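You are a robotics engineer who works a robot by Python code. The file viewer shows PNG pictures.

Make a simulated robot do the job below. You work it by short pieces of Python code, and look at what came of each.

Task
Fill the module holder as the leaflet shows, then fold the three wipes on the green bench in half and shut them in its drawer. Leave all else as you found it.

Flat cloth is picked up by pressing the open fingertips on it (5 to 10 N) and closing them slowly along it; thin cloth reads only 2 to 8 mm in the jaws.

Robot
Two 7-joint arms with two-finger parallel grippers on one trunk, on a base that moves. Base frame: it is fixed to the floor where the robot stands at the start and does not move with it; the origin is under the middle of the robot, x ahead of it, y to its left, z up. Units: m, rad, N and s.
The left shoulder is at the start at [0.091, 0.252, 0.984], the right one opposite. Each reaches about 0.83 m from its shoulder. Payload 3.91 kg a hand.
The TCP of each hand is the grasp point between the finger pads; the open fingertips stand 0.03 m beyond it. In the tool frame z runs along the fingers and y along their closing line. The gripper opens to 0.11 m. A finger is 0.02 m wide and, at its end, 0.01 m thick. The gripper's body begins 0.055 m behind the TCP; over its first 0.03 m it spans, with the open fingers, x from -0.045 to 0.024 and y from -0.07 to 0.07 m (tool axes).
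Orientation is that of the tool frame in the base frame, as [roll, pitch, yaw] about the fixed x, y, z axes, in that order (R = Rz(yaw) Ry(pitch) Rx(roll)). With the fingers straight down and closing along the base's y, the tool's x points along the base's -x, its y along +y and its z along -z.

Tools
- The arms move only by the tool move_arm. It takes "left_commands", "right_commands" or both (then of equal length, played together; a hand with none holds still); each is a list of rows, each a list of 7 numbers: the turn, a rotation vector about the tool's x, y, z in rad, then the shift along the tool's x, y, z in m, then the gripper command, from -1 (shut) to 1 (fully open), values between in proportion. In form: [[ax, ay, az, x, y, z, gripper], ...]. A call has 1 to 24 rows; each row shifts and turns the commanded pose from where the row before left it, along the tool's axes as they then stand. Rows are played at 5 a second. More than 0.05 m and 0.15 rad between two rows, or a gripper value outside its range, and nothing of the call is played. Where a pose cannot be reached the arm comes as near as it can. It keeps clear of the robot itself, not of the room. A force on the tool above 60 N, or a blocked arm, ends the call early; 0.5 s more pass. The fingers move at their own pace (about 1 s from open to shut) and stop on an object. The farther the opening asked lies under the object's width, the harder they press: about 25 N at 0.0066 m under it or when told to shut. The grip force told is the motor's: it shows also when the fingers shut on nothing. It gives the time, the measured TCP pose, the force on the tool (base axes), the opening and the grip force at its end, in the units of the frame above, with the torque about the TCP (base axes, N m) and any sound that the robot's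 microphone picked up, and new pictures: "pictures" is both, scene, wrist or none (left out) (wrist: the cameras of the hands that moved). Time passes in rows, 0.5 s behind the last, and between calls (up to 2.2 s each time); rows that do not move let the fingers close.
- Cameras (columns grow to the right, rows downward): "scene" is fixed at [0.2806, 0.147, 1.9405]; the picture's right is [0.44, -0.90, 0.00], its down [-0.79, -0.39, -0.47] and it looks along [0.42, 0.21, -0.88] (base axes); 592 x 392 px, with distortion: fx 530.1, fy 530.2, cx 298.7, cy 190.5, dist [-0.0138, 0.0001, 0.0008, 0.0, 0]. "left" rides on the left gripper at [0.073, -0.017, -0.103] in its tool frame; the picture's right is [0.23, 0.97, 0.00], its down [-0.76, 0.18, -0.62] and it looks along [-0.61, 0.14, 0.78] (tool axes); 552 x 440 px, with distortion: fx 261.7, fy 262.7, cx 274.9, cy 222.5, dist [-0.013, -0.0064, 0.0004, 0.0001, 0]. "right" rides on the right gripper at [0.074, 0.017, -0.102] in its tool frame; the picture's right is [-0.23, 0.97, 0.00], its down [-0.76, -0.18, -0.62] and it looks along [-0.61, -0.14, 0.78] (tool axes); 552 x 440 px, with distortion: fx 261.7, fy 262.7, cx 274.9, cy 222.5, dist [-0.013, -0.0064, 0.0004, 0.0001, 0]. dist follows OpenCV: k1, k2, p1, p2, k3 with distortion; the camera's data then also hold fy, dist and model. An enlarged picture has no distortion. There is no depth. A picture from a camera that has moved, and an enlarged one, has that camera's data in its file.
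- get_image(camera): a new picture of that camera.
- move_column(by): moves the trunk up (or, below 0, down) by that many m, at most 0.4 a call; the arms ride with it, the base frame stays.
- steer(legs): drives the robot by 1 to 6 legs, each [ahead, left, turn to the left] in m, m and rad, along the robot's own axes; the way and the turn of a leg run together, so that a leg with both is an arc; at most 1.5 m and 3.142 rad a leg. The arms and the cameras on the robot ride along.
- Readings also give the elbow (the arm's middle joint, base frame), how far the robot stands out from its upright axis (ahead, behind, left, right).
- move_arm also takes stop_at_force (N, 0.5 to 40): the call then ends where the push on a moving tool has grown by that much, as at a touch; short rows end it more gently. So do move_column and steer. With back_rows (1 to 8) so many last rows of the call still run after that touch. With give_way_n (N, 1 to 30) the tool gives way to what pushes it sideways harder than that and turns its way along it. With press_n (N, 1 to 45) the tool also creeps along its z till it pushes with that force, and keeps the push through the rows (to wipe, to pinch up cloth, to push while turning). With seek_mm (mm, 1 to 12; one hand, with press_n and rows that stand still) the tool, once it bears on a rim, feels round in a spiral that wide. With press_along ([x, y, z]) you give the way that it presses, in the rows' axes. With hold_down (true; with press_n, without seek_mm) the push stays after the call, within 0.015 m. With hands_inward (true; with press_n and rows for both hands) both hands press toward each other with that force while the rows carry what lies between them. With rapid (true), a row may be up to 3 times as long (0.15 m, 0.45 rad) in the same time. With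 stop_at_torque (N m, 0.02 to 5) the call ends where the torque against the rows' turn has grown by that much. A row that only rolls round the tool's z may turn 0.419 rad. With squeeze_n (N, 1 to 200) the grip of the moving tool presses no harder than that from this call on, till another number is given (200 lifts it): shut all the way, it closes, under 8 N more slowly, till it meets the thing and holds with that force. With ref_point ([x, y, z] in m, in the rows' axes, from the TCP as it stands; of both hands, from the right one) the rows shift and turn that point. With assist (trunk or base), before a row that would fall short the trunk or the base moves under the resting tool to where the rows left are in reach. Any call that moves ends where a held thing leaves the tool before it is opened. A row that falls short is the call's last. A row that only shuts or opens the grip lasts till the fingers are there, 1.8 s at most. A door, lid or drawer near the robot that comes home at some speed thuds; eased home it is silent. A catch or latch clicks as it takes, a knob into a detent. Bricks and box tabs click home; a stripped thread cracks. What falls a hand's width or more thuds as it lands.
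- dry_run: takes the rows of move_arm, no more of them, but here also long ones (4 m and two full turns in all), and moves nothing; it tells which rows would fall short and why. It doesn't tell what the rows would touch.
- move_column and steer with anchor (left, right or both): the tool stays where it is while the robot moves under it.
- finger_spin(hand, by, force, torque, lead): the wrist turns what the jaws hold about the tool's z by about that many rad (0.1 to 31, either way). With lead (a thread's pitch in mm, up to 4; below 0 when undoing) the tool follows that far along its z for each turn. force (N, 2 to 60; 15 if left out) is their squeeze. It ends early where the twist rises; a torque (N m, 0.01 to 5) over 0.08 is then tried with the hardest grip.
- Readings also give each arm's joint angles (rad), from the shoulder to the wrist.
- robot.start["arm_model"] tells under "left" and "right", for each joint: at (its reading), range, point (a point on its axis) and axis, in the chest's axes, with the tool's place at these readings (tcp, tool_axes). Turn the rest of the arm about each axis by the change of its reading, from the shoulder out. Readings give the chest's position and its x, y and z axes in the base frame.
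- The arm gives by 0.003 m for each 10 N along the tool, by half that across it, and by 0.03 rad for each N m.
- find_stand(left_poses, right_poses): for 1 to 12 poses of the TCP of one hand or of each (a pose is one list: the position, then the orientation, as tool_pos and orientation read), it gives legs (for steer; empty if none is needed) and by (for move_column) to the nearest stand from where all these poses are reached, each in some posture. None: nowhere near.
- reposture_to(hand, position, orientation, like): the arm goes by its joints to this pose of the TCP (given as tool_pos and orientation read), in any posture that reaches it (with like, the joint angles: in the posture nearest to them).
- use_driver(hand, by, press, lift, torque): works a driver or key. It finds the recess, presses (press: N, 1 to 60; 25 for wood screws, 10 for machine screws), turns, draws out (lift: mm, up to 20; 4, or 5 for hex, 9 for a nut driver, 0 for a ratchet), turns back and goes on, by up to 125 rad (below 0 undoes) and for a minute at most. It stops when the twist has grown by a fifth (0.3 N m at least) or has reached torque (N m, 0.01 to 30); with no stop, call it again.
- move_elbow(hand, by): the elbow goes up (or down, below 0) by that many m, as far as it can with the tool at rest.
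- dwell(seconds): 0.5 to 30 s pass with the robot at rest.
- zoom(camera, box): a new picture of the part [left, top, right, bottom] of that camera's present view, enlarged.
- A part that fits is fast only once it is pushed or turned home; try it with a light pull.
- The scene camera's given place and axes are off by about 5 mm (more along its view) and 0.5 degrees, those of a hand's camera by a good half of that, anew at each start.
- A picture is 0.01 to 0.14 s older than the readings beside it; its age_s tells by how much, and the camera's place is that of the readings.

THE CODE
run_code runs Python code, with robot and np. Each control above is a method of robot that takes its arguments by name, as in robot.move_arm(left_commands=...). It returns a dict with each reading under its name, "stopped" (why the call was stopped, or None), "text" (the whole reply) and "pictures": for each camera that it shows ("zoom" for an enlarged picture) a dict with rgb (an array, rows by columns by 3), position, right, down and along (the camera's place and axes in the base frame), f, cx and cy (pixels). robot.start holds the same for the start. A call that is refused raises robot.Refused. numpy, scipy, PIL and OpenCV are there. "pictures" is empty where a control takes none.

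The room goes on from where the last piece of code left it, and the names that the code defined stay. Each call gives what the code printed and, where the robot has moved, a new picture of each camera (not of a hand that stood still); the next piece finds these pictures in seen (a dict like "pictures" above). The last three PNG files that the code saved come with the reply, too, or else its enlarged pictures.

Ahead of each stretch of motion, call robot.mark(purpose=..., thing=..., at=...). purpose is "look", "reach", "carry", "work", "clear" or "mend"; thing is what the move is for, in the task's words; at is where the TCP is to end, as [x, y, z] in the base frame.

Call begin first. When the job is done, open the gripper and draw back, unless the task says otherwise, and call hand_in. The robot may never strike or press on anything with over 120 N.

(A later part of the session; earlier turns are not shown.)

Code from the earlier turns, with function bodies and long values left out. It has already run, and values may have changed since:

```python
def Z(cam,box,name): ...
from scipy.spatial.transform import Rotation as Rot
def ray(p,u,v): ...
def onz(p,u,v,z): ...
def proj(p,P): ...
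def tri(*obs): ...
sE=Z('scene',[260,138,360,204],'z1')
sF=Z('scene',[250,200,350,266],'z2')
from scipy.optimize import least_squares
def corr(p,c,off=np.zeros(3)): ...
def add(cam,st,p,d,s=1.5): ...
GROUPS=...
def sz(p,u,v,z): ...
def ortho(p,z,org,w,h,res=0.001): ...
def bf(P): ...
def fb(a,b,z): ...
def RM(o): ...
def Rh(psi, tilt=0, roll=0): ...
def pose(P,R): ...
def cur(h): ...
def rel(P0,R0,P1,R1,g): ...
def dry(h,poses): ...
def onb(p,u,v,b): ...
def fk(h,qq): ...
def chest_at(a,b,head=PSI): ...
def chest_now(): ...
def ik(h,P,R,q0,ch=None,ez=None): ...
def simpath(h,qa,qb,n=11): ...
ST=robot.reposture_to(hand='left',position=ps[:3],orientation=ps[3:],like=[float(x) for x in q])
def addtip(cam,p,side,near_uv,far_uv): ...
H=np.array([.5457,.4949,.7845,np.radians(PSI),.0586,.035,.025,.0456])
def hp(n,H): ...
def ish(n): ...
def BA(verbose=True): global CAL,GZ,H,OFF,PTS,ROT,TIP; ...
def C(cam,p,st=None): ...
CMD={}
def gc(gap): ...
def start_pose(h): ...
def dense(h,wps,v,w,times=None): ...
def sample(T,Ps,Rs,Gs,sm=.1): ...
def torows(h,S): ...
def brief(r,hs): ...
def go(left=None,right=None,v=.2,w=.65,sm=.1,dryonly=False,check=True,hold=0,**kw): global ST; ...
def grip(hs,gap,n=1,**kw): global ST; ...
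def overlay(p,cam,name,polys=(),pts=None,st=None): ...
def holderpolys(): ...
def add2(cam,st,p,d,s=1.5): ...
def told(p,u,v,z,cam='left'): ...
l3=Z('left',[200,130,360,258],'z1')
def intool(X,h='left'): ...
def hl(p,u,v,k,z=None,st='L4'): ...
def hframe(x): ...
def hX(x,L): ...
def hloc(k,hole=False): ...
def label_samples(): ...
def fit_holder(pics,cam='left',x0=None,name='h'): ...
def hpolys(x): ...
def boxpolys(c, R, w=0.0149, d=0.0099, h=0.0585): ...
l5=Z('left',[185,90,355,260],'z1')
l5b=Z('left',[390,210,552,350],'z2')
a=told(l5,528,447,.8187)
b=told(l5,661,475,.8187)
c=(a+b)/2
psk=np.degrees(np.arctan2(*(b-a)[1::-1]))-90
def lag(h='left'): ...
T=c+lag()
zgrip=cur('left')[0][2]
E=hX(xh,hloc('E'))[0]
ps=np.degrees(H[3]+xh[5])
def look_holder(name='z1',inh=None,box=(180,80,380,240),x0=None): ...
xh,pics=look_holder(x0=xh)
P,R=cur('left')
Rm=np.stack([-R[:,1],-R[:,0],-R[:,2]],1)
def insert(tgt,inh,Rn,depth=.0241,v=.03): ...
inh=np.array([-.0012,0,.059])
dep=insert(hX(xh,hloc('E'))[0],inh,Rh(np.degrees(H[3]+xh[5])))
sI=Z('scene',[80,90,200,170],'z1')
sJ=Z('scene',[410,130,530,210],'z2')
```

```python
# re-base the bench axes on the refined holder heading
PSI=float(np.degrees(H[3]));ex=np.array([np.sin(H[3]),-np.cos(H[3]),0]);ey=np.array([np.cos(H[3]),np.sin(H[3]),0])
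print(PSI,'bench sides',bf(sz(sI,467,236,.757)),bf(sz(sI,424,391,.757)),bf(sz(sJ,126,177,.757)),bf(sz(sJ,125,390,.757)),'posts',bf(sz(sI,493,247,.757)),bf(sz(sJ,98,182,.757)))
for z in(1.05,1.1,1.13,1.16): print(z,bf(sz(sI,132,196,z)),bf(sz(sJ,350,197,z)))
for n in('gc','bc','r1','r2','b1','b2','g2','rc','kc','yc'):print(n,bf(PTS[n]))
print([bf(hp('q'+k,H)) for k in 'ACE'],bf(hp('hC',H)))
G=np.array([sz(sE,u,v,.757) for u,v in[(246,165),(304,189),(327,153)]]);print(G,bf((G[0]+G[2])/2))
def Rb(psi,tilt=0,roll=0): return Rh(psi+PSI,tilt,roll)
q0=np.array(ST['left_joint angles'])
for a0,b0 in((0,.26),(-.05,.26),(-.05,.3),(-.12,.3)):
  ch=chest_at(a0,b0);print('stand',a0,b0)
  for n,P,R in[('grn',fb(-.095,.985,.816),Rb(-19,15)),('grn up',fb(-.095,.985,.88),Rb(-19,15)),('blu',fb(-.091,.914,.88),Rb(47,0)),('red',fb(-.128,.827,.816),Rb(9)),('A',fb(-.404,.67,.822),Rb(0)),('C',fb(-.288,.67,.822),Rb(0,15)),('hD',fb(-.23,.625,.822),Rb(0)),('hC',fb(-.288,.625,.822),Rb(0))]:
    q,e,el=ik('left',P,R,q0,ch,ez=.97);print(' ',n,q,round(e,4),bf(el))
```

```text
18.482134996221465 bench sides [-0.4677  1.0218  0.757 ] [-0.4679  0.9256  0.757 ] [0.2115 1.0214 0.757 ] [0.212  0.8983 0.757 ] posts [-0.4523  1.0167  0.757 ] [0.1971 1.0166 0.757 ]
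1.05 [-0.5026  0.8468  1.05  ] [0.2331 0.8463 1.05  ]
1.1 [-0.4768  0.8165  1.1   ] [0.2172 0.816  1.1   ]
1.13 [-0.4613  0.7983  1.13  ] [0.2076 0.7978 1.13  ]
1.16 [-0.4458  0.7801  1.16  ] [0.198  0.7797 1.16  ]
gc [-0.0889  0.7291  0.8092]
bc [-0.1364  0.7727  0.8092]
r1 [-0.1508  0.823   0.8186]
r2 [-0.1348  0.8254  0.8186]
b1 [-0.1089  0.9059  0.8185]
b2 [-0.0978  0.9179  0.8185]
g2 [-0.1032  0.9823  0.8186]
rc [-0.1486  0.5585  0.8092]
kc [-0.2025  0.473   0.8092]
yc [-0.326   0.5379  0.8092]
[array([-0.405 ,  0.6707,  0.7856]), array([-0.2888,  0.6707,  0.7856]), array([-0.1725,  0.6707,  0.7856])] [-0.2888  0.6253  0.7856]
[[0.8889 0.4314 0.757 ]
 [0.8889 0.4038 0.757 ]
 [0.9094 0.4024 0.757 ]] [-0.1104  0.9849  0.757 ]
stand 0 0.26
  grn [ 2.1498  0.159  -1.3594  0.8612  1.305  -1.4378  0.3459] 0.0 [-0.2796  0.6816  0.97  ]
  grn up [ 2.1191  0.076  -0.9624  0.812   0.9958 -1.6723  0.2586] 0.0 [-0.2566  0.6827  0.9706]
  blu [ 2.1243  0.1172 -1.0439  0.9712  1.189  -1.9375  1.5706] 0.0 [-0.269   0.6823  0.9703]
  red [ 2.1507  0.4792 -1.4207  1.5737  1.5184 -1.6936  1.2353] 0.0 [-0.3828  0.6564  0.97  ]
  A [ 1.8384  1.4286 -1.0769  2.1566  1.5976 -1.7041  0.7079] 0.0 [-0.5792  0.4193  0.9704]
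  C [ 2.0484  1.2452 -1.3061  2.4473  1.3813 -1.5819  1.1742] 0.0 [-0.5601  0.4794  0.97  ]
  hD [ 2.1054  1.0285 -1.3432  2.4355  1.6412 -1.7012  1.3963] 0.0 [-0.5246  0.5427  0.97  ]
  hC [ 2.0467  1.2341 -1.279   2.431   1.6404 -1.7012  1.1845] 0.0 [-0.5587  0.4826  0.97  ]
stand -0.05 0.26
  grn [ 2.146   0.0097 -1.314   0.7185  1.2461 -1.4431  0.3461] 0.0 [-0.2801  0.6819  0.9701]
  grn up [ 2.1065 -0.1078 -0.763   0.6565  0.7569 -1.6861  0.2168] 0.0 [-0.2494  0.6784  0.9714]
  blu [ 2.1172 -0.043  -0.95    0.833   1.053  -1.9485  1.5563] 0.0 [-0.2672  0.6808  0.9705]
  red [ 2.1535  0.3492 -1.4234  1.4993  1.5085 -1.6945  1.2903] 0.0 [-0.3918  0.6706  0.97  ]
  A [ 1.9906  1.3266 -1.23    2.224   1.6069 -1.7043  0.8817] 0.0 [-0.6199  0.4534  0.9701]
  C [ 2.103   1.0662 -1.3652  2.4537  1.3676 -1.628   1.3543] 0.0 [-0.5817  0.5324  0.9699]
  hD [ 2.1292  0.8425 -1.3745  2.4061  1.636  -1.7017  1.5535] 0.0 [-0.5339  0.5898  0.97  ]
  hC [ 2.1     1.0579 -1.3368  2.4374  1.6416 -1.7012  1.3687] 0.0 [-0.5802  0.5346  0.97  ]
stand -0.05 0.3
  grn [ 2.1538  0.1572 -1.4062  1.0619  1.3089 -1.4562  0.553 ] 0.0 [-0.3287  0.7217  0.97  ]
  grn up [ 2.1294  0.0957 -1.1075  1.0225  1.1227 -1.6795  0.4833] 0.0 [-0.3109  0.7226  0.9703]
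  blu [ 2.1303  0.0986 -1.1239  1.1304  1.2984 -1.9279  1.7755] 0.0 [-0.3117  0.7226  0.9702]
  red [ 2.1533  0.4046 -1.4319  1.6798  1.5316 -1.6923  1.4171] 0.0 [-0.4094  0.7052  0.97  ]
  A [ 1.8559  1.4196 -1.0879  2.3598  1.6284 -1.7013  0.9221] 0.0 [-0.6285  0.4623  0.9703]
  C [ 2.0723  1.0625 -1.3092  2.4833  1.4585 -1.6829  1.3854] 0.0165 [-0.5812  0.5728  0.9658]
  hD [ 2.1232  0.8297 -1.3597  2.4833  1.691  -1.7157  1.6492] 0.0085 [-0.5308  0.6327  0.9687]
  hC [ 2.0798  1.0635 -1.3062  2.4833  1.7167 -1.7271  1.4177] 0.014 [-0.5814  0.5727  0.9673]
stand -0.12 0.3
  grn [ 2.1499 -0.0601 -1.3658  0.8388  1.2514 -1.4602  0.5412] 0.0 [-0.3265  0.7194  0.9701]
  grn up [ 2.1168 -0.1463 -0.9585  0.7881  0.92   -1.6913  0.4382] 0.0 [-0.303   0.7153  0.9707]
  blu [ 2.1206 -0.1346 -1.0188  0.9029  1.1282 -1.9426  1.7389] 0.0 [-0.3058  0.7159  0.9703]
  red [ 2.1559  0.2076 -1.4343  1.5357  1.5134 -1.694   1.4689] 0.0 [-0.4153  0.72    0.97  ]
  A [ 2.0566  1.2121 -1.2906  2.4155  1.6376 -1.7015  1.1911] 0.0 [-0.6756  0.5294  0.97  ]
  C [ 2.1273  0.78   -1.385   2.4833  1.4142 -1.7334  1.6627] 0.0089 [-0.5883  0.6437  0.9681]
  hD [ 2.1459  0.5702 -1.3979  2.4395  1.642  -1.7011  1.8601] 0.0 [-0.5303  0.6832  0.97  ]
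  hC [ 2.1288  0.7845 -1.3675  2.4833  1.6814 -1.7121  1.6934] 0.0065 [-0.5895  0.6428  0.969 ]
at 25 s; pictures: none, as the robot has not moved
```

```python
P,R=cur('left');CMD.pop('left',None)
robot.mark(purpose='clear',thing='black module',at=[P[0],P[1],.872])
go(left=[([P[0],P[1],.872],R,.046)],right=[([.36,-.2,.905],Rh(0),.11)],v=.2)
def leg_to(a,b,head=None):
    x,y,th=ST['robot x, y, heading'];T=fb(a,b,0);hd=np.radians(PSI if head is None else head)
    d=np.array([[np.cos(th),np.sin(th)],[-np.sin(th),np.cos(th)]])@(T[:2]-[x,y]);t=hd-th
    if abs(t)>1e-4:
        V=np.array([[np.sin(t)/t,-(1-np.cos(t))/t],[(1-np.cos(t))/t,np.sin(t)/t]]);d=np.linalg.solve(V,d)
    return [float(d[0]),float(d[1]),float(t)]
L=leg_to(0.0,.26);print(L)
robot.mark(purpose='reach',thing='red module',at=[float(x) for x in (PTS['r1']+PTS['r2'])/2])
ST=robot.steer(legs=[L],anchor='left');CMD.clear()
print(ST['text'])
```

```text
t 27.1 stopped None
 left [0.5793, 0.3752, 0.8697] bf [-0.1722  0.6684  0.8697] ori [-3.14, -0.003, -2.817] F [0.1, 0.1, 0.1] T [-0.01, 0.02, -0.01] gap 0.0463 gf 0.1 q [2.161, 0.941, -1.265, 1.497, 1.524, -1.834, 0.871]
 right [0.3598, -0.2001, 0.9049] bf [0.3038 0.2778 0.9049] ori [3.139, 0.002, 3.14] F [0.4, 0.7, -0.2] T [-0.09, 0.07, 0.0] gap 0.11 gf 0.1 q [2.299, 0.902, -1.234, 2.377, -1.232, 1.805, -1.614]
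  | left joints allow a turn about the tool's z of: [3.84, -2.094]
  | right joints allow a turn about the tool's z of: [4.712, -1.396]
[0.25722111144848486, 0.042732643153868405, 0.3265741084821343]
time_s: 33.1
left_tool_pos: [0.5806, 0.374, 0.8701]
left_orientation: [3.14, 0.0, -2.816]
left_contact_force: [0.3, 0.2, -0.1]
left_torque: [-0.02, 0.04, -0.01]
left_finger_gap: 0.0463
left_gripper_force: 0.1
left_joint angles: [2.149, 0.759, -1.243, 2.224, 1.714, -1.826, 1.475]
left_elbow: [0.432, 0.6321, 0.9792]
right_tool_pos: [0.6516, 0.0086, 0.9052]
right_orientation: [-3.141, 0.002, -2.817]
right_contact_force: [0.0, 0.3, -0.3]
right_torque: [-0.03, 0.01, 0.0]
right_finger_gap: 0.11
right_gripper_force: 0.1
right_joint angles: [2.295, 0.899, -1.237, 2.377, -1.237, 1.803, -1.613]
right_elbow: [0.7073, -0.284, 1.015]
trunk travel left (down, up): [-0.244, 0.271]
robot x, y, heading: [0.2493, 0.0815, 0.325]
stands out: [0.46, 0.32, 0.54, 0.57]
chest position: [0.3172, 0.1063, 0.9966]
chest axes: [[0.761, 0.2577, -0.5955], [-0.3207, 0.9472, 0.0], [0.564, 0.191, 0.8034]]
at 33 s; pictures: scene, right, left
```

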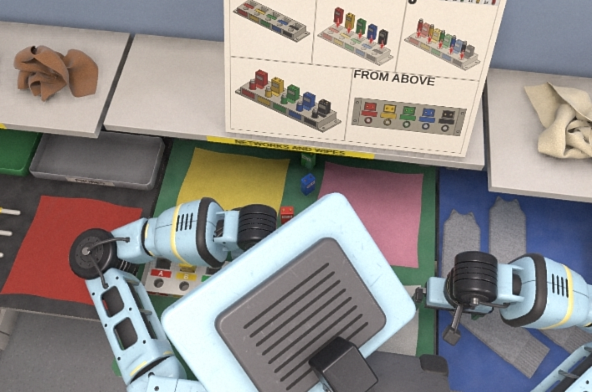

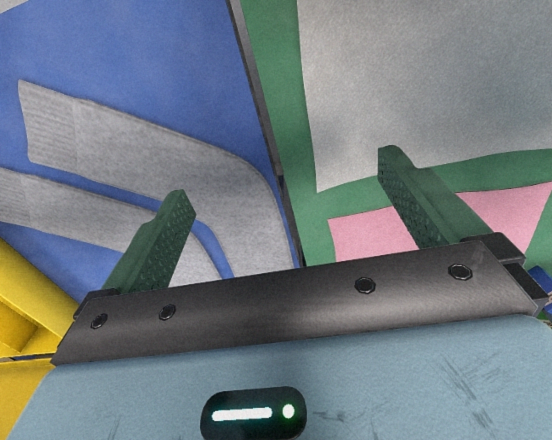

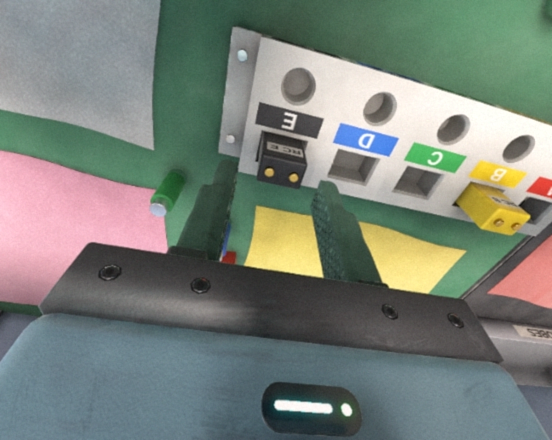

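```python
xh,pics=look_holder(x0=xh)
dW=xh[:3]-H[:3];print('told minus model',dW)
c=(PTS['r1']+PTS['r2'])/2+[dW[0],dW[1],0];d=PTS['r2']-PTS['r1'];psr=np.degrees(np.arctan2(d[1],d[0]))+90;print(c,psr)
cb=bf(c)
go(left=[(fb(-.15,.745,.868),Rh((psr+PSI)/2),.048),(fb(cb[0],cb[1],.854),Rh(psr),.048)],v=.15)
l7=Z('left',[185,90,355,260],'z1')
overlay(l7,'left','z1',[],PTS)
print(ST['left_elbow'])
```

```text
holder fit [ 0.5442  0.488   0.7872  0.0063 -0.0081 -0.0018] n 256 inl 256 med mm 0.03
told minus model [-0.0004  0.0014  0.0016]
[0.7361 0.3981 0.8186] 27.195908308937014
t 35.0 stopped None
 left [0.7366, 0.3988, 0.8538] bf [-0.1447  0.825   0.8538] ori [3.141, -0.002, -2.663] F [-0.3, 0.1, -0.4] T [-0.01, -0.04, -0.01] gap 0.0463 gf 0.0 q [2.222, 0.527, -1.412, 1.593, 1.588, -1.735, 1.22]
  | left joints allow a turn about the tool's z of: [4.189, -1.745]
[0.4931, 0.582, 0.993]
at 35 s; pictures: scene, left, z1.png
```

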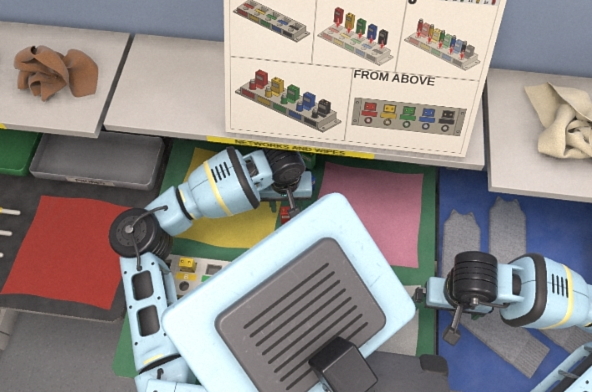

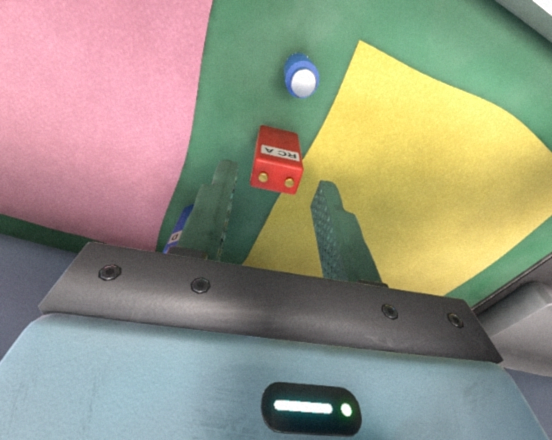

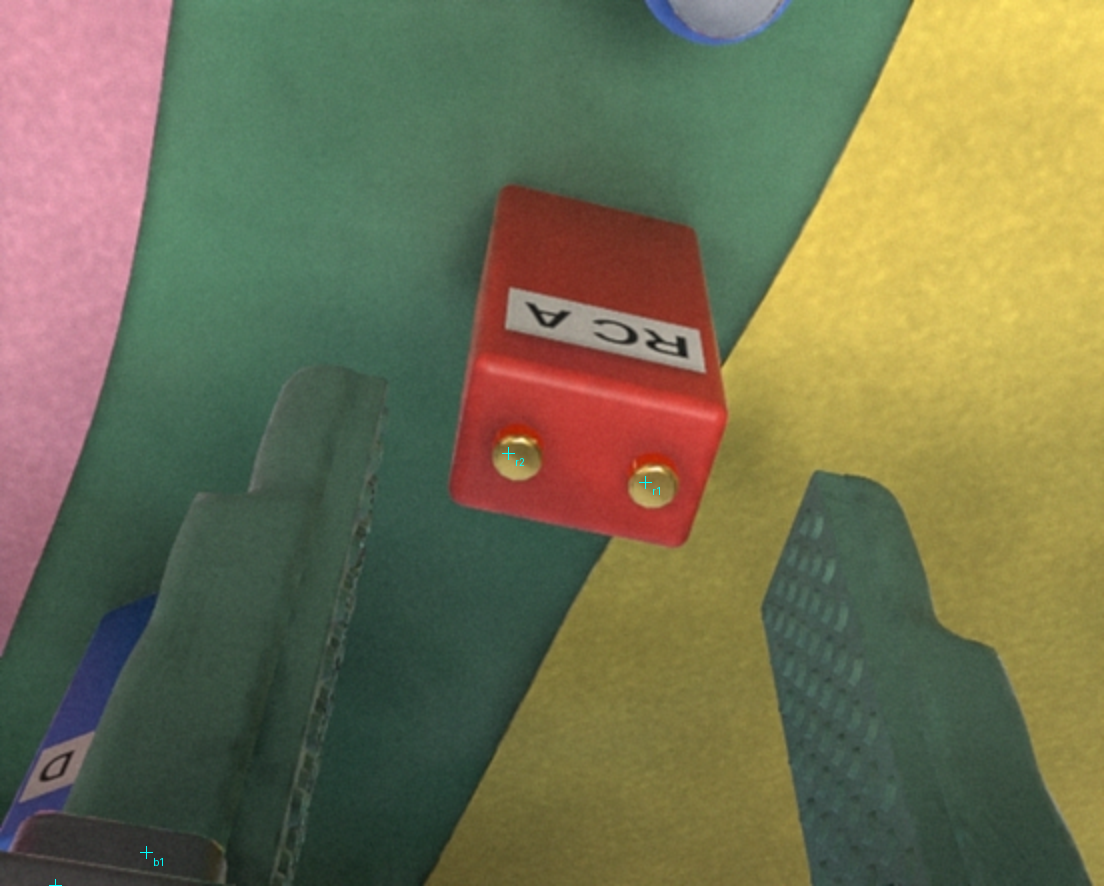

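```python
a=told(l7,517,458,.8187);b=told(l7,652,486,.8187);c=(a+b)/2;psr=np.degrees(np.arctan2(*(b-a)[1::-1]))-90;print(c,psr,np.linalg.norm(a-b))
T=c+.5*lag()
go(left=[([T[0],T[1],.816],Rh(psr),.046)],v=.08)
grip('left',0.0)
l8=Z('left',[200,130,360,258],'z3')
zgrip=cur('left')[0][2]
E=hX(xh,hloc('A'))[0];ps=np.degrees(H[3]+xh[5]);Eb=bf(E);Pb=bf(CMD['left'][0])
robot.mark(purpose='carry',thing='red module',at=[E[0],E[1],.822])
go(left=[(fb(Pb[0],Pb[1],.845),Rh(psr),None,.12),(fb(-.21,.815,.85),Rh(psr)),(fb(-.37,.745,.866),Rh(ps)),(fb(Eb[0],Eb[1]+.008,.866),Rh(ps)),(fb(Eb[0],Eb[1],.853),Rh(ps),None,.06)],v=.17)
xh,pics=look_holder(x0=xh)
P,R=cur('left');inh=np.array([-.0012,0,.059]);Rm=np.stack([-R[:,1],-R[:,0],-R[:,2]],1)
overlay(pics[0],'left','z1',hpolys(xh)+boxpolys(P+R@inh,Rm))
print(bf(hX(xh,hloc('A'))[0]-P-R@inh))
```

```text
[0.7363 0.3976 0.8187] 27.383657742247223 0.01598005304588206
t 36.3 stopped None
 left [0.7359, 0.3976, 0.8155] bf [-0.1438  0.824   0.8155] ori [-3.14, -0.002, -2.665] F [-0.1, 0.0, 0.0] T [0.0, -0.01, 0.0] gap 0.0463 gf 0.1 q [2.157, 0.534, -1.435, 1.613, 1.532, -1.681, 1.223]
  | left joints allow a turn about the tool's z of: [4.189, -1.745]
t 37.3 stopped None
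 left [0.7359, 0.3977, 0.8156] bf [-0.1439  0.824   0.8156] ori [3.141, -0.002, -2.665] F [-0.1, 0.4, -0.1] T [-0.06, -0.01, 0.0] gap 0.0293 gf 24.9 q [2.157, 0.534, -1.435, 1.613, 1.531, -1.682, 1.223]
  | left_mean force: [-0.09, 0.19, -0.02]
  | right_mean force: [0.16, 0.58, -0.17]
  | left joints allow a turn about the tool's z of: [4.189, -1.745]
t 40.4 stopped None
 left [0.5072, 0.5983, 0.8527] bf [-0.4067  0.6707  0.8527] ori [3.138, 0.0, -2.819] F [0.1, -0.2, -0.5] T [0.04, 0.01, 0.0] gap 0.0293 gf 24.9 q [2.149, 1.44, -1.316, 2.142, 1.667, -1.742, 0.705]
  | left joints allow a turn about the tool's z of: [3.665, -2.269]
holder fit [ 0.5438  0.4859  0.7865  0.0066 -0.0096 -0.0019] n 211 inl 211 med mm 0.019
[ 0.0023 -0.0019 -0.0068]
at 40 s; pictures: scene, left, z3.png, z1.png
```

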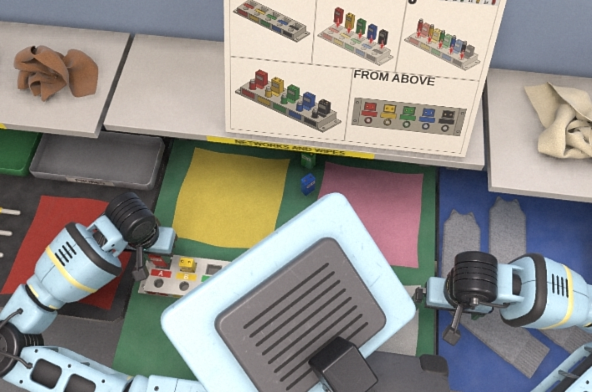

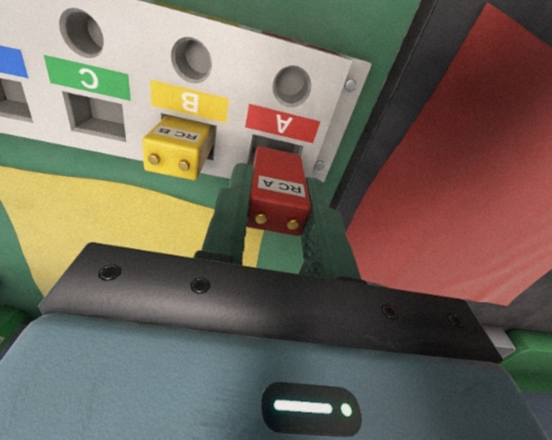

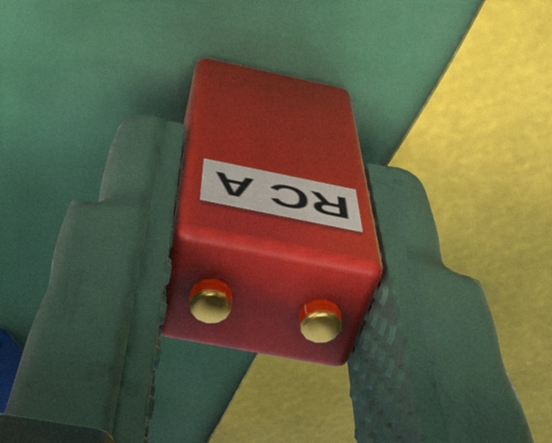

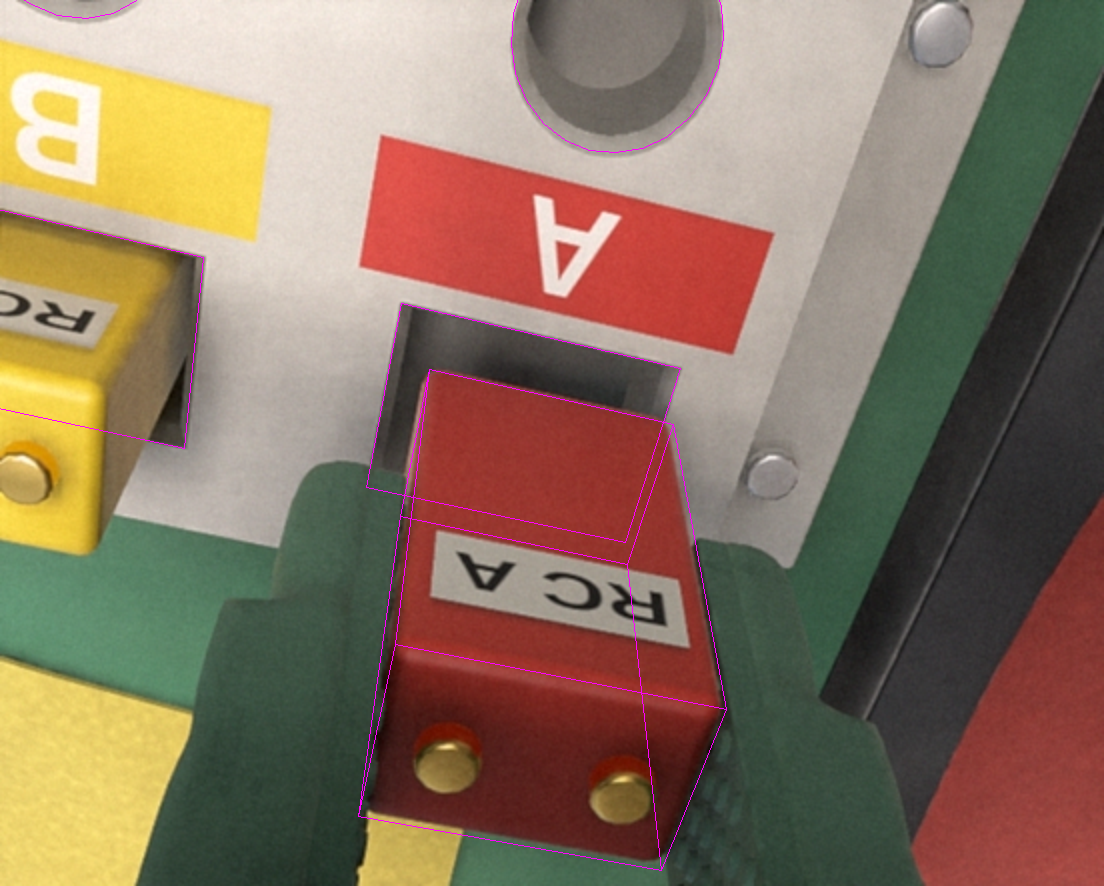

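```python
q=C('left',pics[0]);P,R=cur('left')
def onplane_x(u,v,x):
    o,d=ray(q,(u-.5)/2,(v-.5)/2);o=R.T@(o-P);d=R.T@d;return o+d*(x-o[0])/d[0]
print([onplane_x(u,v,.0095) for u,v in[(285,510),(272,598),(222,602),(185,740),(138,880),(790,570),(815,695),(872,722),(918,880)]])
inh=np.array([-.0009,0.0001,.0587])
dep=insert(hX(xh,hloc('A'))[0],inh,Rh(np.degrees(H[3]+xh[5])))
if dep>.022:
    robot.mark(purpose='clear',thing='red module',at=[.507,.598,.87])
    grip('left',.039)
```

```text
[array([ 0.0095, -0.0267,  0.018 ]), array([ 0.0095, -0.0259,  0.0026]), array([ 0.0095, -0.0298,  0.0005]), array([ 0.0095, -0.0294, -0.0185]), array([ 0.0095, -0.0296, -0.0338]), array([0.0095, 0.0246, 0.0272]), array([0.0095, 0.0236, 0.0044]), array([0.0095, 0.0286, 0.0018]), array([ 0.0095,  0.0282, -0.0193])]
t 42.2 stopped None
 left [0.5065, 0.5949, 0.8217] bf [-0.4037  0.669   0.8217] ori [3.138, 0.0, -2.819] F [0.1, 0.4, 2.7] T [0.0, 0.03, -0.01] gap 0.0293 gf 24.8 q [2.08, 1.452, -1.349, 2.166, 1.609, -1.66, 0.709]
  | left joints allow a turn about the tool's z of: [3.665, -2.269]
left over (a,b,depth) [-0.0006  0.0001  0.0239]
t 42.9 stopped None
 left [0.5066, 0.5951, 0.8196] bf [-0.4038  0.6691  0.8196] ori [3.138, 0.002, -2.819] F [-0.1, -0.1, 0.2] T [0.01, -0.02, 0.0] gap 0.0393 gf 0.1 q [2.077, 1.454, -1.351, 2.168, 1.606, -1.655, 0.71]
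  | left_mean force: [-0.18, 0.03, 1.3]
  | right_mean force: [0.39, 0.8, -0.41]
  | left joints allow a turn about the tool's z of: [3.665, -2.269]
at 43 s; pictures: scene, left
```

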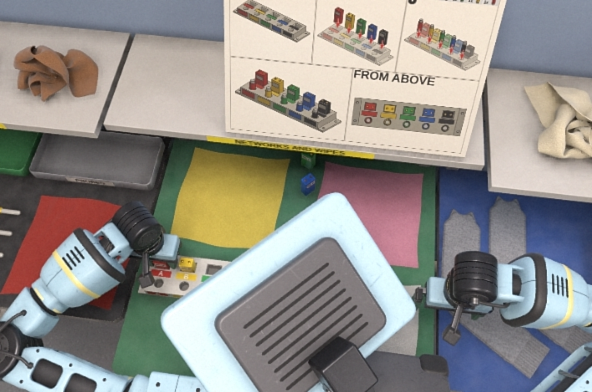

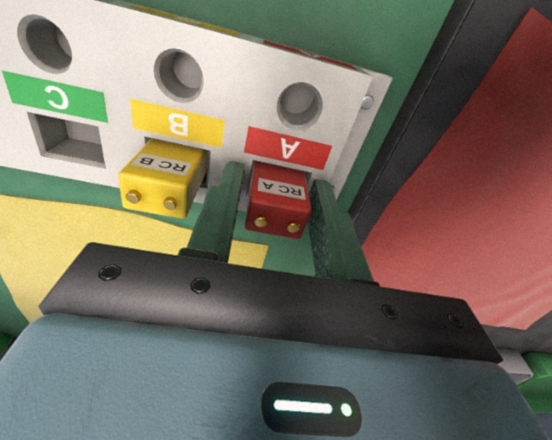

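```python
q=C('left',l5b);print('bench back edge',[bf(onz(q,u,v,.757)) for u,v in[(340,413),(420,383)]])
c=(PTS['b1']+PTS['b2'])/2+[0,.001,0];d=PTS['b2']-PTS['b1'];psb=np.degrees(np.arctan2(d[1],d[0]))+90;print(c,psb);cb=bf(c)
Pb=bf(CMD['left'][0]);R=CMD['left'][1]
robot.mark(purpose='reach',thing='blue module',at=[c[0],c[1],.816])
go(left=[(fb(Pb[0],Pb[1],.868),R,.039,.12),(fb(-.33,.74,.866),Rh(PSI+12),.044),(fb(-.2,.835,.856),Rh(PSI+32),.048),(fb(cb[0],cb[1],.854),Rh(psb),.048)],v=.19)
l9=Z('left',[185,90,355,260],'z1')
overlay(l9,'left','z1',[],PTS)
l9b=Z('left',[20,110,220,270],'z2')
print(ST['left_elbow'])
```

```text
bench back edge [array([-0.022 ,  1.0199,  0.757 ]), array([-0.0599,  1.0227,  0.757 ])]
[0.8321 0.3881 0.8185] 65.81248145367452
t 46.1 stopped None
 left [0.8323, 0.3879, 0.8533] bf [-0.104   0.9123  0.8533] ori [3.14, 0.0, -1.993] F [-0.1, 0.4, -0.2] T [-0.06, -0.02, -0.01] gap 0.047 gf 0.1 q [2.248, 0.236, -1.44, 1.045, 1.532, -1.712, 1.632]
  | left joints allow a turn about the tool's z of: [4.538, -1.396]
[0.549, 0.503, 1.002]
at 46 s; pictures: scene, left, z1.png, z2.png
```

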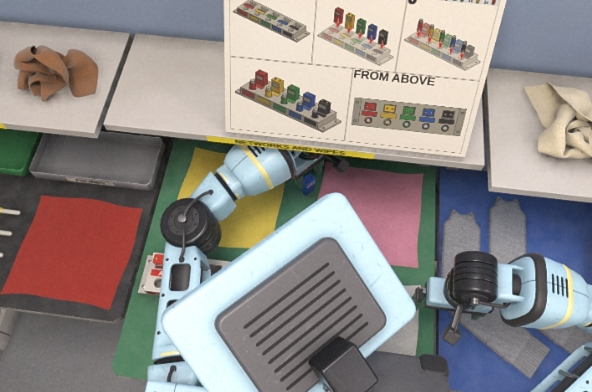

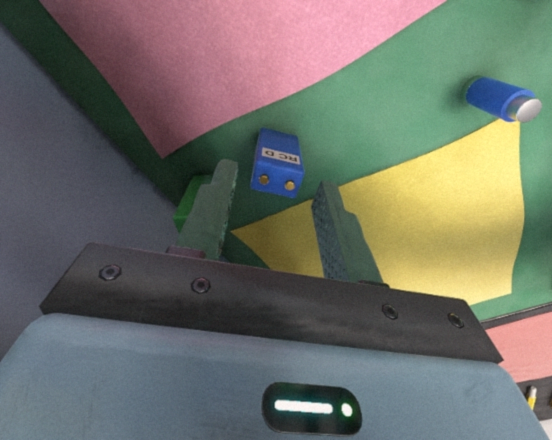

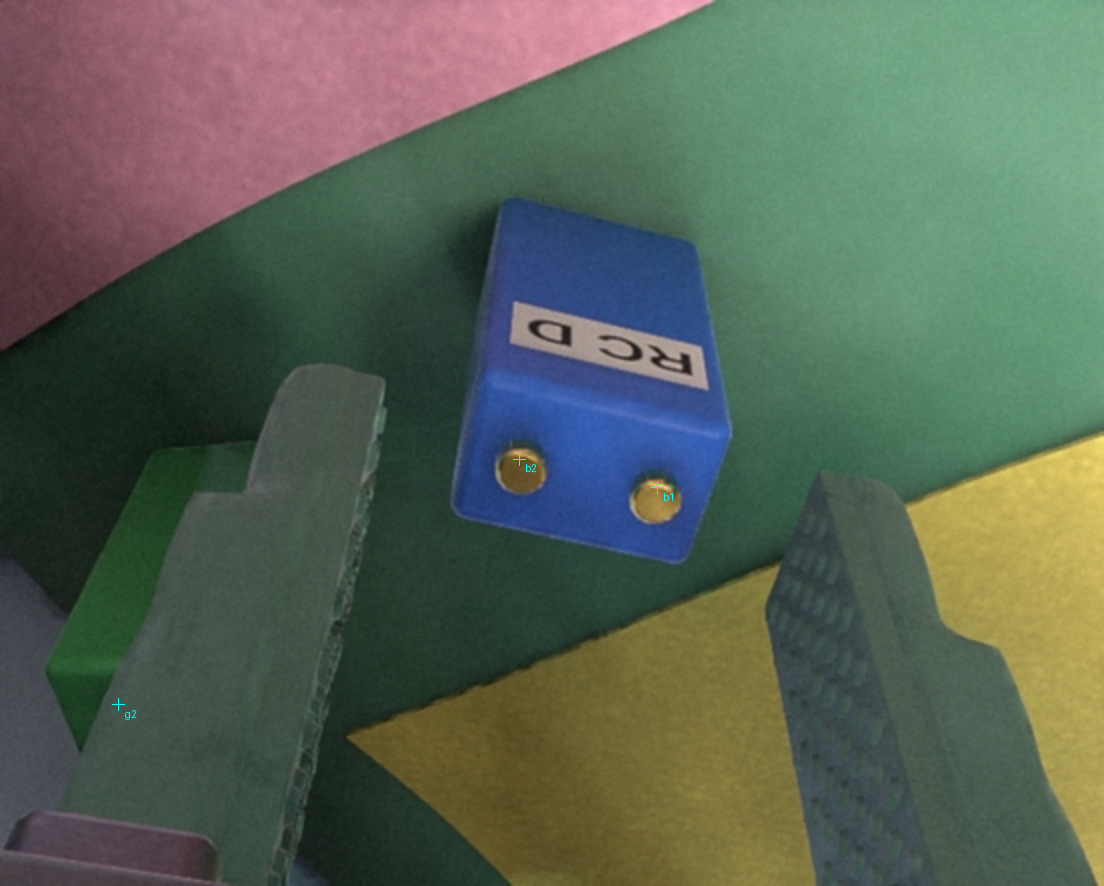

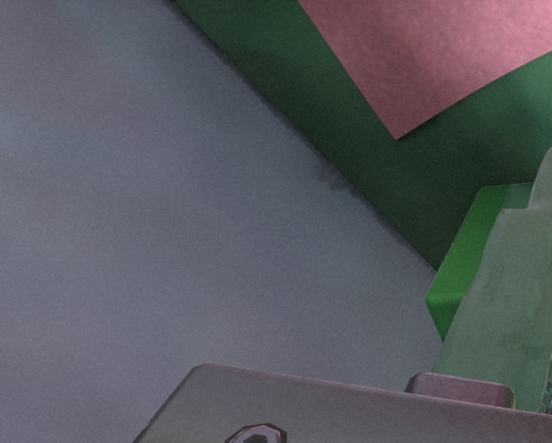

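```python
a=told(l9,521,470,.8187);b=told(l9,656,500,.8187);c=(a+b)/2;psb=np.degrees(np.arctan2(*(b-a)[1::-1]))-90;print(c,psb,np.linalg.norm(a-b))
q=C('left',l9b);print('edge',[bf(onz(q,u,v,.757)) for u,v in[(175,0),(436,272)]],'grn corners',bf(told(l9,155,449,.757)),bf(told(l9,47,672,.8155)),'pink',bf(onz(q,396,139,.758)))
T=c+.5*lag()
go(left=[([T[0],T[1],.816],Rh(psb),.046)],v=.08)
grip('left',0.0)
l10=Z('left',[200,130,360,258],'z3')
E=hX(xh,hloc('D'))[0];ps=np.degrees(H[3]+xh[5]);Eb=bf(E);Pb=bf(CMD['left'][0])
robot.mark(purpose='carry',thing='blue module',at=[E[0],E[1],.822])
go(left=[(fb(Pb[0],Pb[1],.843),Rh(psb),None,.12),(fb(-.2,.85,.85),Rh(psb-22)),(fb(Eb[0],.745,.866),Rh(ps)),(fb(Eb[0],Eb[1]+.008,.866),Rh(ps)),(fb(Eb[0],Eb[1],.853),Rh(ps),None,.06)],v=.17)
xh,pics=look_holder(x0=xh)
P,R=cur('left');inh=np.array([-.0012,0,.059]);Rm=np.stack([-R[:,1],-R[:,0],-R[:,2]],1)
overlay(pics[0],'left','z1',hpolys(xh)+boxpolys(P+R@inh,Rm))
print(bf(hX(xh,hloc('D'))[0]-P-R@inh))
```

```text
[0.8323 0.3885 0.8187] 64.75950530559001 0.01613188969244543
edge [array([-0.0113,  1.0231,  0.757 ]), array([-0.114 ,  1.0249,  0.757 ])] grn corners [-0.0955  0.9887  0.757 ] [-0.0959  0.9892  0.8155] pink [-0.07   1.     0.758]
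t 47.4 stopped None
 left [0.8324, 0.3891, 0.8155] bf [-0.1052  0.9128  0.8155] ori [-3.14, 0.0, -2.009] F [-0.2, 0.0, 0.3] T [0.01, -0.03, 0.01] gap 0.047 gf 0.1 q [2.183, 0.248, -1.45, 1.066, 1.494, -1.658, 1.62]
  | left joints allow a turn about the tool's z of: [4.538, -1.396]
t 48.2 stopped None
 left [0.8324, 0.389, 0.8155] bf [-0.1051  0.9128  0.8155] ori [-3.14, 0.0, -2.009] F [0.1, 0.1, 0.2] T [-0.03, -0.02, 0.0] gap 0.0294 gf 25.1 q [2.183, 0.248, -1.45, 1.066, 1.494, -1.658, 1.62]
  | left_mean force: [-0.03, 0.07, 0.18]
  | right_mean force: [-0.08, 0.44, 0.17]
  | left joints allow a turn about the tool's z of: [4.538, -1.396]
t 51.3 stopped None
 left [0.562, 0.4308, 0.853] bf [-0.2304  0.6696  0.853 ] ori [3.14, -0.004, -2.817] F [0.3, 0.1, -0.5] T [-0.01, 0.04, 0.0] gap 0.0294 gf 25.0 q [2.196, 0.979, -1.351, 2.267, 1.702, -1.737, 1.297]
  | left joints allow a turn about the tool's z of: [4.189, -1.745]
holder fit [ 0.5436  0.4875  0.7872  0.0073 -0.0097 -0.0022] n 294 inl 294 med mm 0.025
[-0.0014 -0.0006 -0.007 ]
at 51 s; pictures: scene, left, z3.png, z1.png
```

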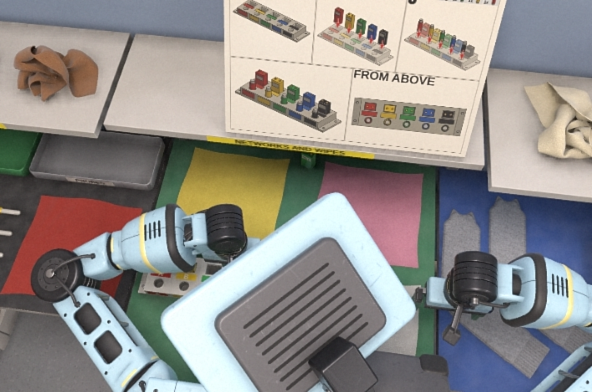

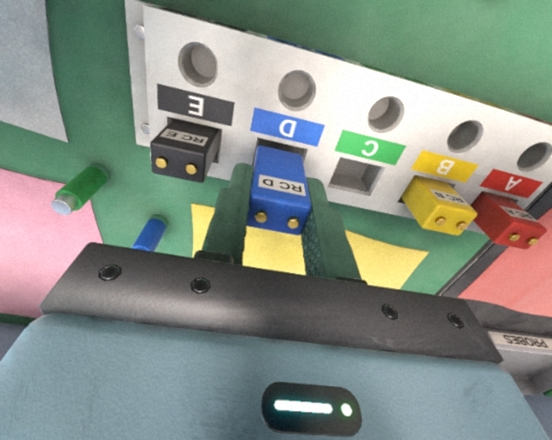

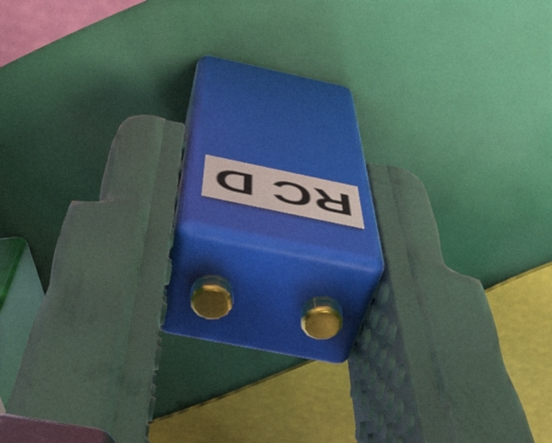

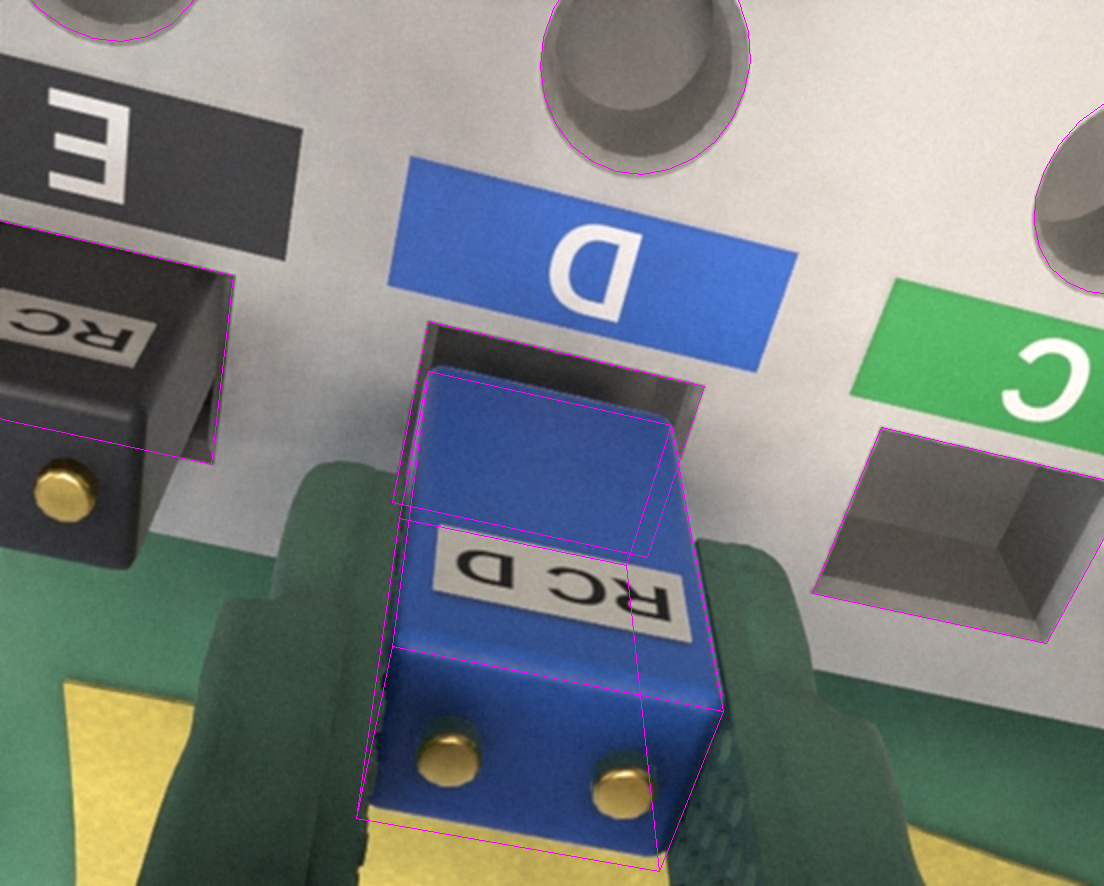

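```python
inh=np.array([-.0005,0.0002,.0587])
dep=insert(hX(xh,hloc('D'))[0],inh,Rh(np.degrees(H[3]+xh[5])))
if dep>.022:
    robot.mark(purpose='clear',thing='blue module',at=[.562,.431,.87])
    grip('left',.039)
# module model: frame (right, back, up) with origin at the bottom centre, from the yellow module in the jaws
P3=np.array([0.4326,0.3595,0.816]);R3=RM([-3.141,-0.002,2.354]);q=C('left',l3)
Rm3=np.stack([-R3[:,1],-R3[:,0],-R3[:,2]],1);c3=P3+R3@np.array([-.0012,.0002,.059])
def mloc(u,v,axis,val):
    o,d=ray(q,u,v);o=Rm3.T@(o-c3);d=Rm3.T@d;return o+d*(val-o[axis])/d[axis]
MM=np.array([mloc(*uv,1,-.0099) for uv in[(203,160),(356,191),(361,234),(200,202)]]+[mloc(*uv,2,.0617) for uv in[(210,308),(319,328)]]+[mloc(*uv,1,-.0099) for uv in[(202,58),(346,90)]]);print(MM)
ch=chest_now();q0=np.array(ST['left_joint angles'])
for P,R in[(fb(-.113,.978,.812),Rb(-18.5,30)),(fb(-.12,.955,.85),Rb(-18.5,30)),(fb(-.113,.978,.84),Rb(-18.5,30))]:
    qq,e,el=ik('left',P,R,q0,ch,ez=.98);print(qq,e,bf(el))
for a0,b0 in((0,.13),(-.05,.13),(-.12,.1)):
  ch=chest_at(a0,b0);print('stand',a0,b0)
  for n,P,R in[('C',fb(-.288,.66,.82),Rb(0,30)),('bc',fb(-.136,.773,.816),Rb(0)),('gc',fb(-.089,.729,.816),Rb(0)),('kc',fb(-.2025,.473,.816),Rb(0)),('yc',fb(-.326,.538,.816),Rb(0)),('hA',fb(-.405,.625,.822),Rb(0))]:
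    qq,e,el=ik('left',P,R,q0,ch,ez=.98);print(' ',n,qq,round(e,4),bf(el))
```

```text
t 53.6 stopped stopped in row 7 (left hand): the force on the tool changed by as much as was asked; the commanded pose now lies on the row's line, as far along as the tool got
 left [0.5618, 0.4314, 0.8246] bf [-0.2311  0.6696  0.8246] ori [-3.142, -0.004, -2.819] F [0.4, 0.0, 0.9] T [0.01, 0.02, -0.01] gap 0.0293 gf 25.5 q [2.131, 0.99, -1.379, 2.281, 1.625, -1.696, 1.288]
  | left joints allow a turn about the tool's z of: [4.189, -1.571]
  | stopped in row 7 (left hand): the force on the tool changed by as much as was asked; the commanded pose now lies on the row's line, as far along as the tool got
left over (a,b,depth) [-0.0007  0.0001  0.0211]
[[ 0.0119 -0.0099  0.038 ]
 [-0.0128 -0.0099  0.0377]
 [-0.0125 -0.0099  0.0501]
 [ 0.0118 -0.0099  0.0502]
 [ 0.0079 -0.0001  0.0617]
 [-0.0081 -0.0002  0.0617]
 [ 0.014  -0.0099 -0.0002]
 [-0.0142 -0.0099 -0.0003]]
[ 2.1921  0.4087 -1.5699  1.2811  1.2658 -1.12    0.6144] 4.016834253232183e-07 [-0.3583  0.6666  0.9799]
[ 2.1789  0.4703 -1.4345  1.4129  1.2192 -1.2605  0.6417] 3.2151499207768846e-07 [-0.3779  0.6594  0.98  ]
[ 2.1824  0.405  -1.4645  1.2794  1.24   -1.2104  0.5838] 4.024592647406819e-07 [-0.3573  0.667   0.98  ]
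stand 0 0.13
  C [ 2.1812  1.1203 -1.5347  2.187   1.1024 -1.3367  1.1093] 0.0 [-0.5409  0.388   0.9799]
  bc [ 2.1876  0.3404 -1.4559  1.1705  1.5095 -1.6616  0.817 ] 0.0 [-0.3388  0.5417  0.98  ]
  gc [ 2.1888  0.3256 -1.4689  1.3561  1.5311 -1.6595  1.0186] 0.0 [-0.334   0.5429  0.98  ]
  kc [ 2.1723  0.9416 -1.4374  2.4833  1.6504 -1.6539  1.5347] 0.0025 [-0.5064  0.4364  0.9795]
  yc [ 2.1439  1.272  -1.4189  2.2595  1.6125 -1.6517  0.9785] 0.0 [-0.5633  0.3423  0.98  ]
  hA [ 2.1499  1.2207 -1.4125  1.8451  1.5787 -1.6746  0.614 ] 0.0 [-0.5566  0.358   0.98  ]
stand -0.05 0.13
  C [ 2.1876  0.9786 -1.5421  2.1925  1.0737 -1.4045  1.2426] 0.0 [-0.5642  0.427   0.9799]
  bc [ 2.1877  0.2151 -1.4507  1.0854  1.4977 -1.6627  0.8565] 0.0 [-0.3478  0.5499  0.98  ]
  gc [ 2.1891  0.1912 -1.4656  1.2543  1.5198 -1.6606  1.0506] 0.0 [-0.3398  0.5509  0.98  ]
  kc [ 2.1821  0.7491 -1.4529  2.4508  1.6345 -1.6494  1.6939] 0.0 [-0.5101  0.4809  0.98  ]
  yc [ 2.164   1.1307 -1.4395  2.2863  1.6153 -1.6514  1.147 ] 0.0 [-0.5928  0.3848  0.98  ]
  hA [ 2.1609  1.1371 -1.4243  1.9072  1.5852 -1.6739  0.7602] 0.0 [-0.5939  0.3829  0.98  ]
stand -0.12 0.1
  C [ 2.1931  0.7346 -1.5483  2.044   1.0582 -1.4504  1.3273] 0.0 [-0.5761  0.454   0.98  ]
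  bc [ 2.1773 -0.126  -1.3291  0.5758  1.3462 -1.6763  0.6768] 0.0 [-0.3051  0.516   0.9803]
  gc [ 2.1847 -0.1024 -1.418   0.8237  1.4466 -1.6674  0.909 ] 0.0 [-0.3123  0.5174  0.9801]
  kc [ 2.1878  0.5016 -1.4719  2.2457  1.6111 -1.6517  1.7357] 0.0 [-0.5095  0.4937  0.98  ]
  yc [ 2.18    0.8749 -1.462   2.1683  1.6035 -1.6525  1.2846] 0.0 [-0.6113  0.4229  0.98  ]
  hA [ 2.1755  0.9293 -1.4412  1.8298  1.5772 -1.6747  0.8904] 0.0 [-0.6237  0.4095  0.98  ]
at 54 s; pictures: scene, left
```

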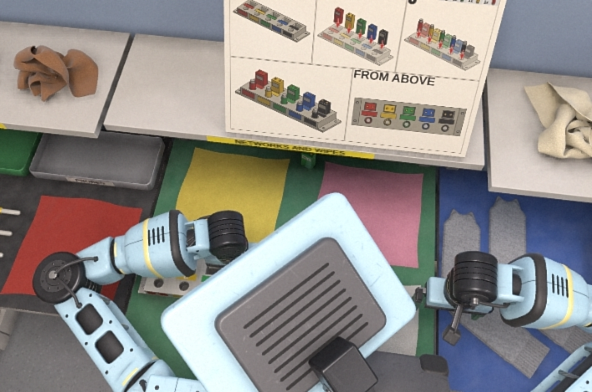

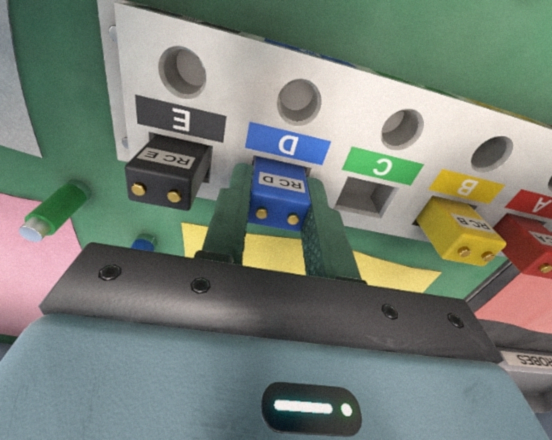

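```python
P,R=cur('left')
go(left=[(P+[0,0,-.0042],R)],v=.02,sm=.04)
P,R=cur('left');print(bf(hX(xh,hloc('D'))[0]-P-R@inh))
l11=Z('left',[200,130,360,258],'z3')
```

```text
t 54.1 stopped None
 left [0.5618, 0.4313, 0.8245] bf [-0.231   0.6695  0.8245] ori [3.14, -0.002, -2.817] F [-0.1, 0.3, 10.5] T [0.08, 0.11, 0.0] gap 0.0293 gf 25.4 q [2.129, 0.988, -1.379, 2.281, 1.623, -1.696, 1.288]
  | left joints allow a turn about the tool's z of: [4.189, -1.571]
[-0.0007  0.      0.0212]
at 54 s; pictures: scene, z3.png
```

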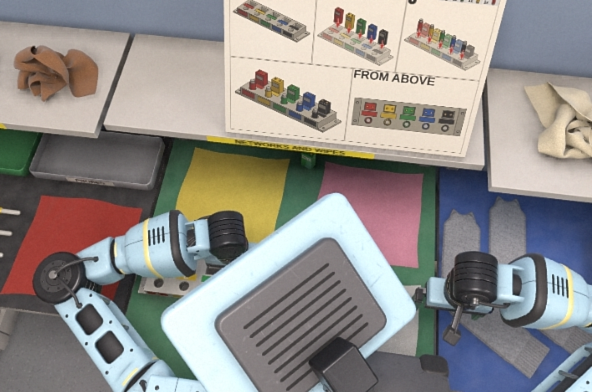

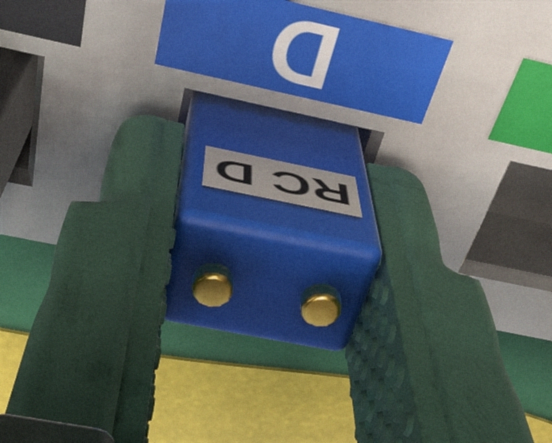

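```python
def modpnp(p,uvs,idx,c0,R0,free_tilt=.02,cam='left'):
    q=C(cam,p);uvs=np.array(uvs,float)
    def f(x): return np.r_[(proj(q,x[:3]+MM[idx]@(Rot.from_rotvec(x[3:]).as_matrix()@R0).T)-uvs).ravel()/.8,x[3:5]/free_tilt]
    s=least_squares(f,np.r_[c0,0,0,0],x_scale=[1e-3]*3+[1e-2]*3)
    print('pnp rms',np.sqrt(np.mean(s.fun[:-2]**2))*.8,'rot',s.x[3:]);return s.x[:3],Rot.from_rotvec(s.x[3:]).as_matrix()@R0
P,R=cur('left');Rm=np.stack([-R[:,1],-R[:,0],-R[:,2]],1)
c,Rr=modpnp(l11,[(206,147),(356,178),(361,218),(203,186),(212,289),(321,310)],[0,1,2,3,4,5],P+R@inh,Rm)
xh2,pics=look_holder(x0=xh)
print(intool(c),bf(hX(xh2,hloc('D'))[0]-c))
robot.mark(purpose='clear',thing='blue module',at=[.562,.431,.87])
grip('left',.039)
```

```text
pnp rms 0.39564605850726015 rot [ 0.0093 -0.0158 -0.0011]
holder fit [ 0.5437  0.4871  0.7873  0.0069 -0.0104 -0.0023] n 274 inl 274 med mm 0.024
[-0.0013 -0.      0.062 ] [-0.0005 -0.0008  0.0247]
t 55.1 stopped None
 left [0.5617, 0.4314, 0.8245] bf [-0.2311  0.6695  0.8245] ori [-3.142, -0.004, -2.819] F [0.0, 0.1, 0.1] T [-0.01, 0.0, 0.0] gap 0.0393 gf 0.0 q [2.129, 0.99, -1.377, 2.281, 1.625, -1.698, 1.29]
  | left_mean force: [0.08, 0.14, 0.24]
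  | right_mean force: [0.37, 0.3, -0.02]
  | left joints allow a turn about the tool's z of: [4.189, -1.571]
at 55 s; pictures: scene, left, 170_zoom.png, 171_zoom.png, 172_zoom.png
```

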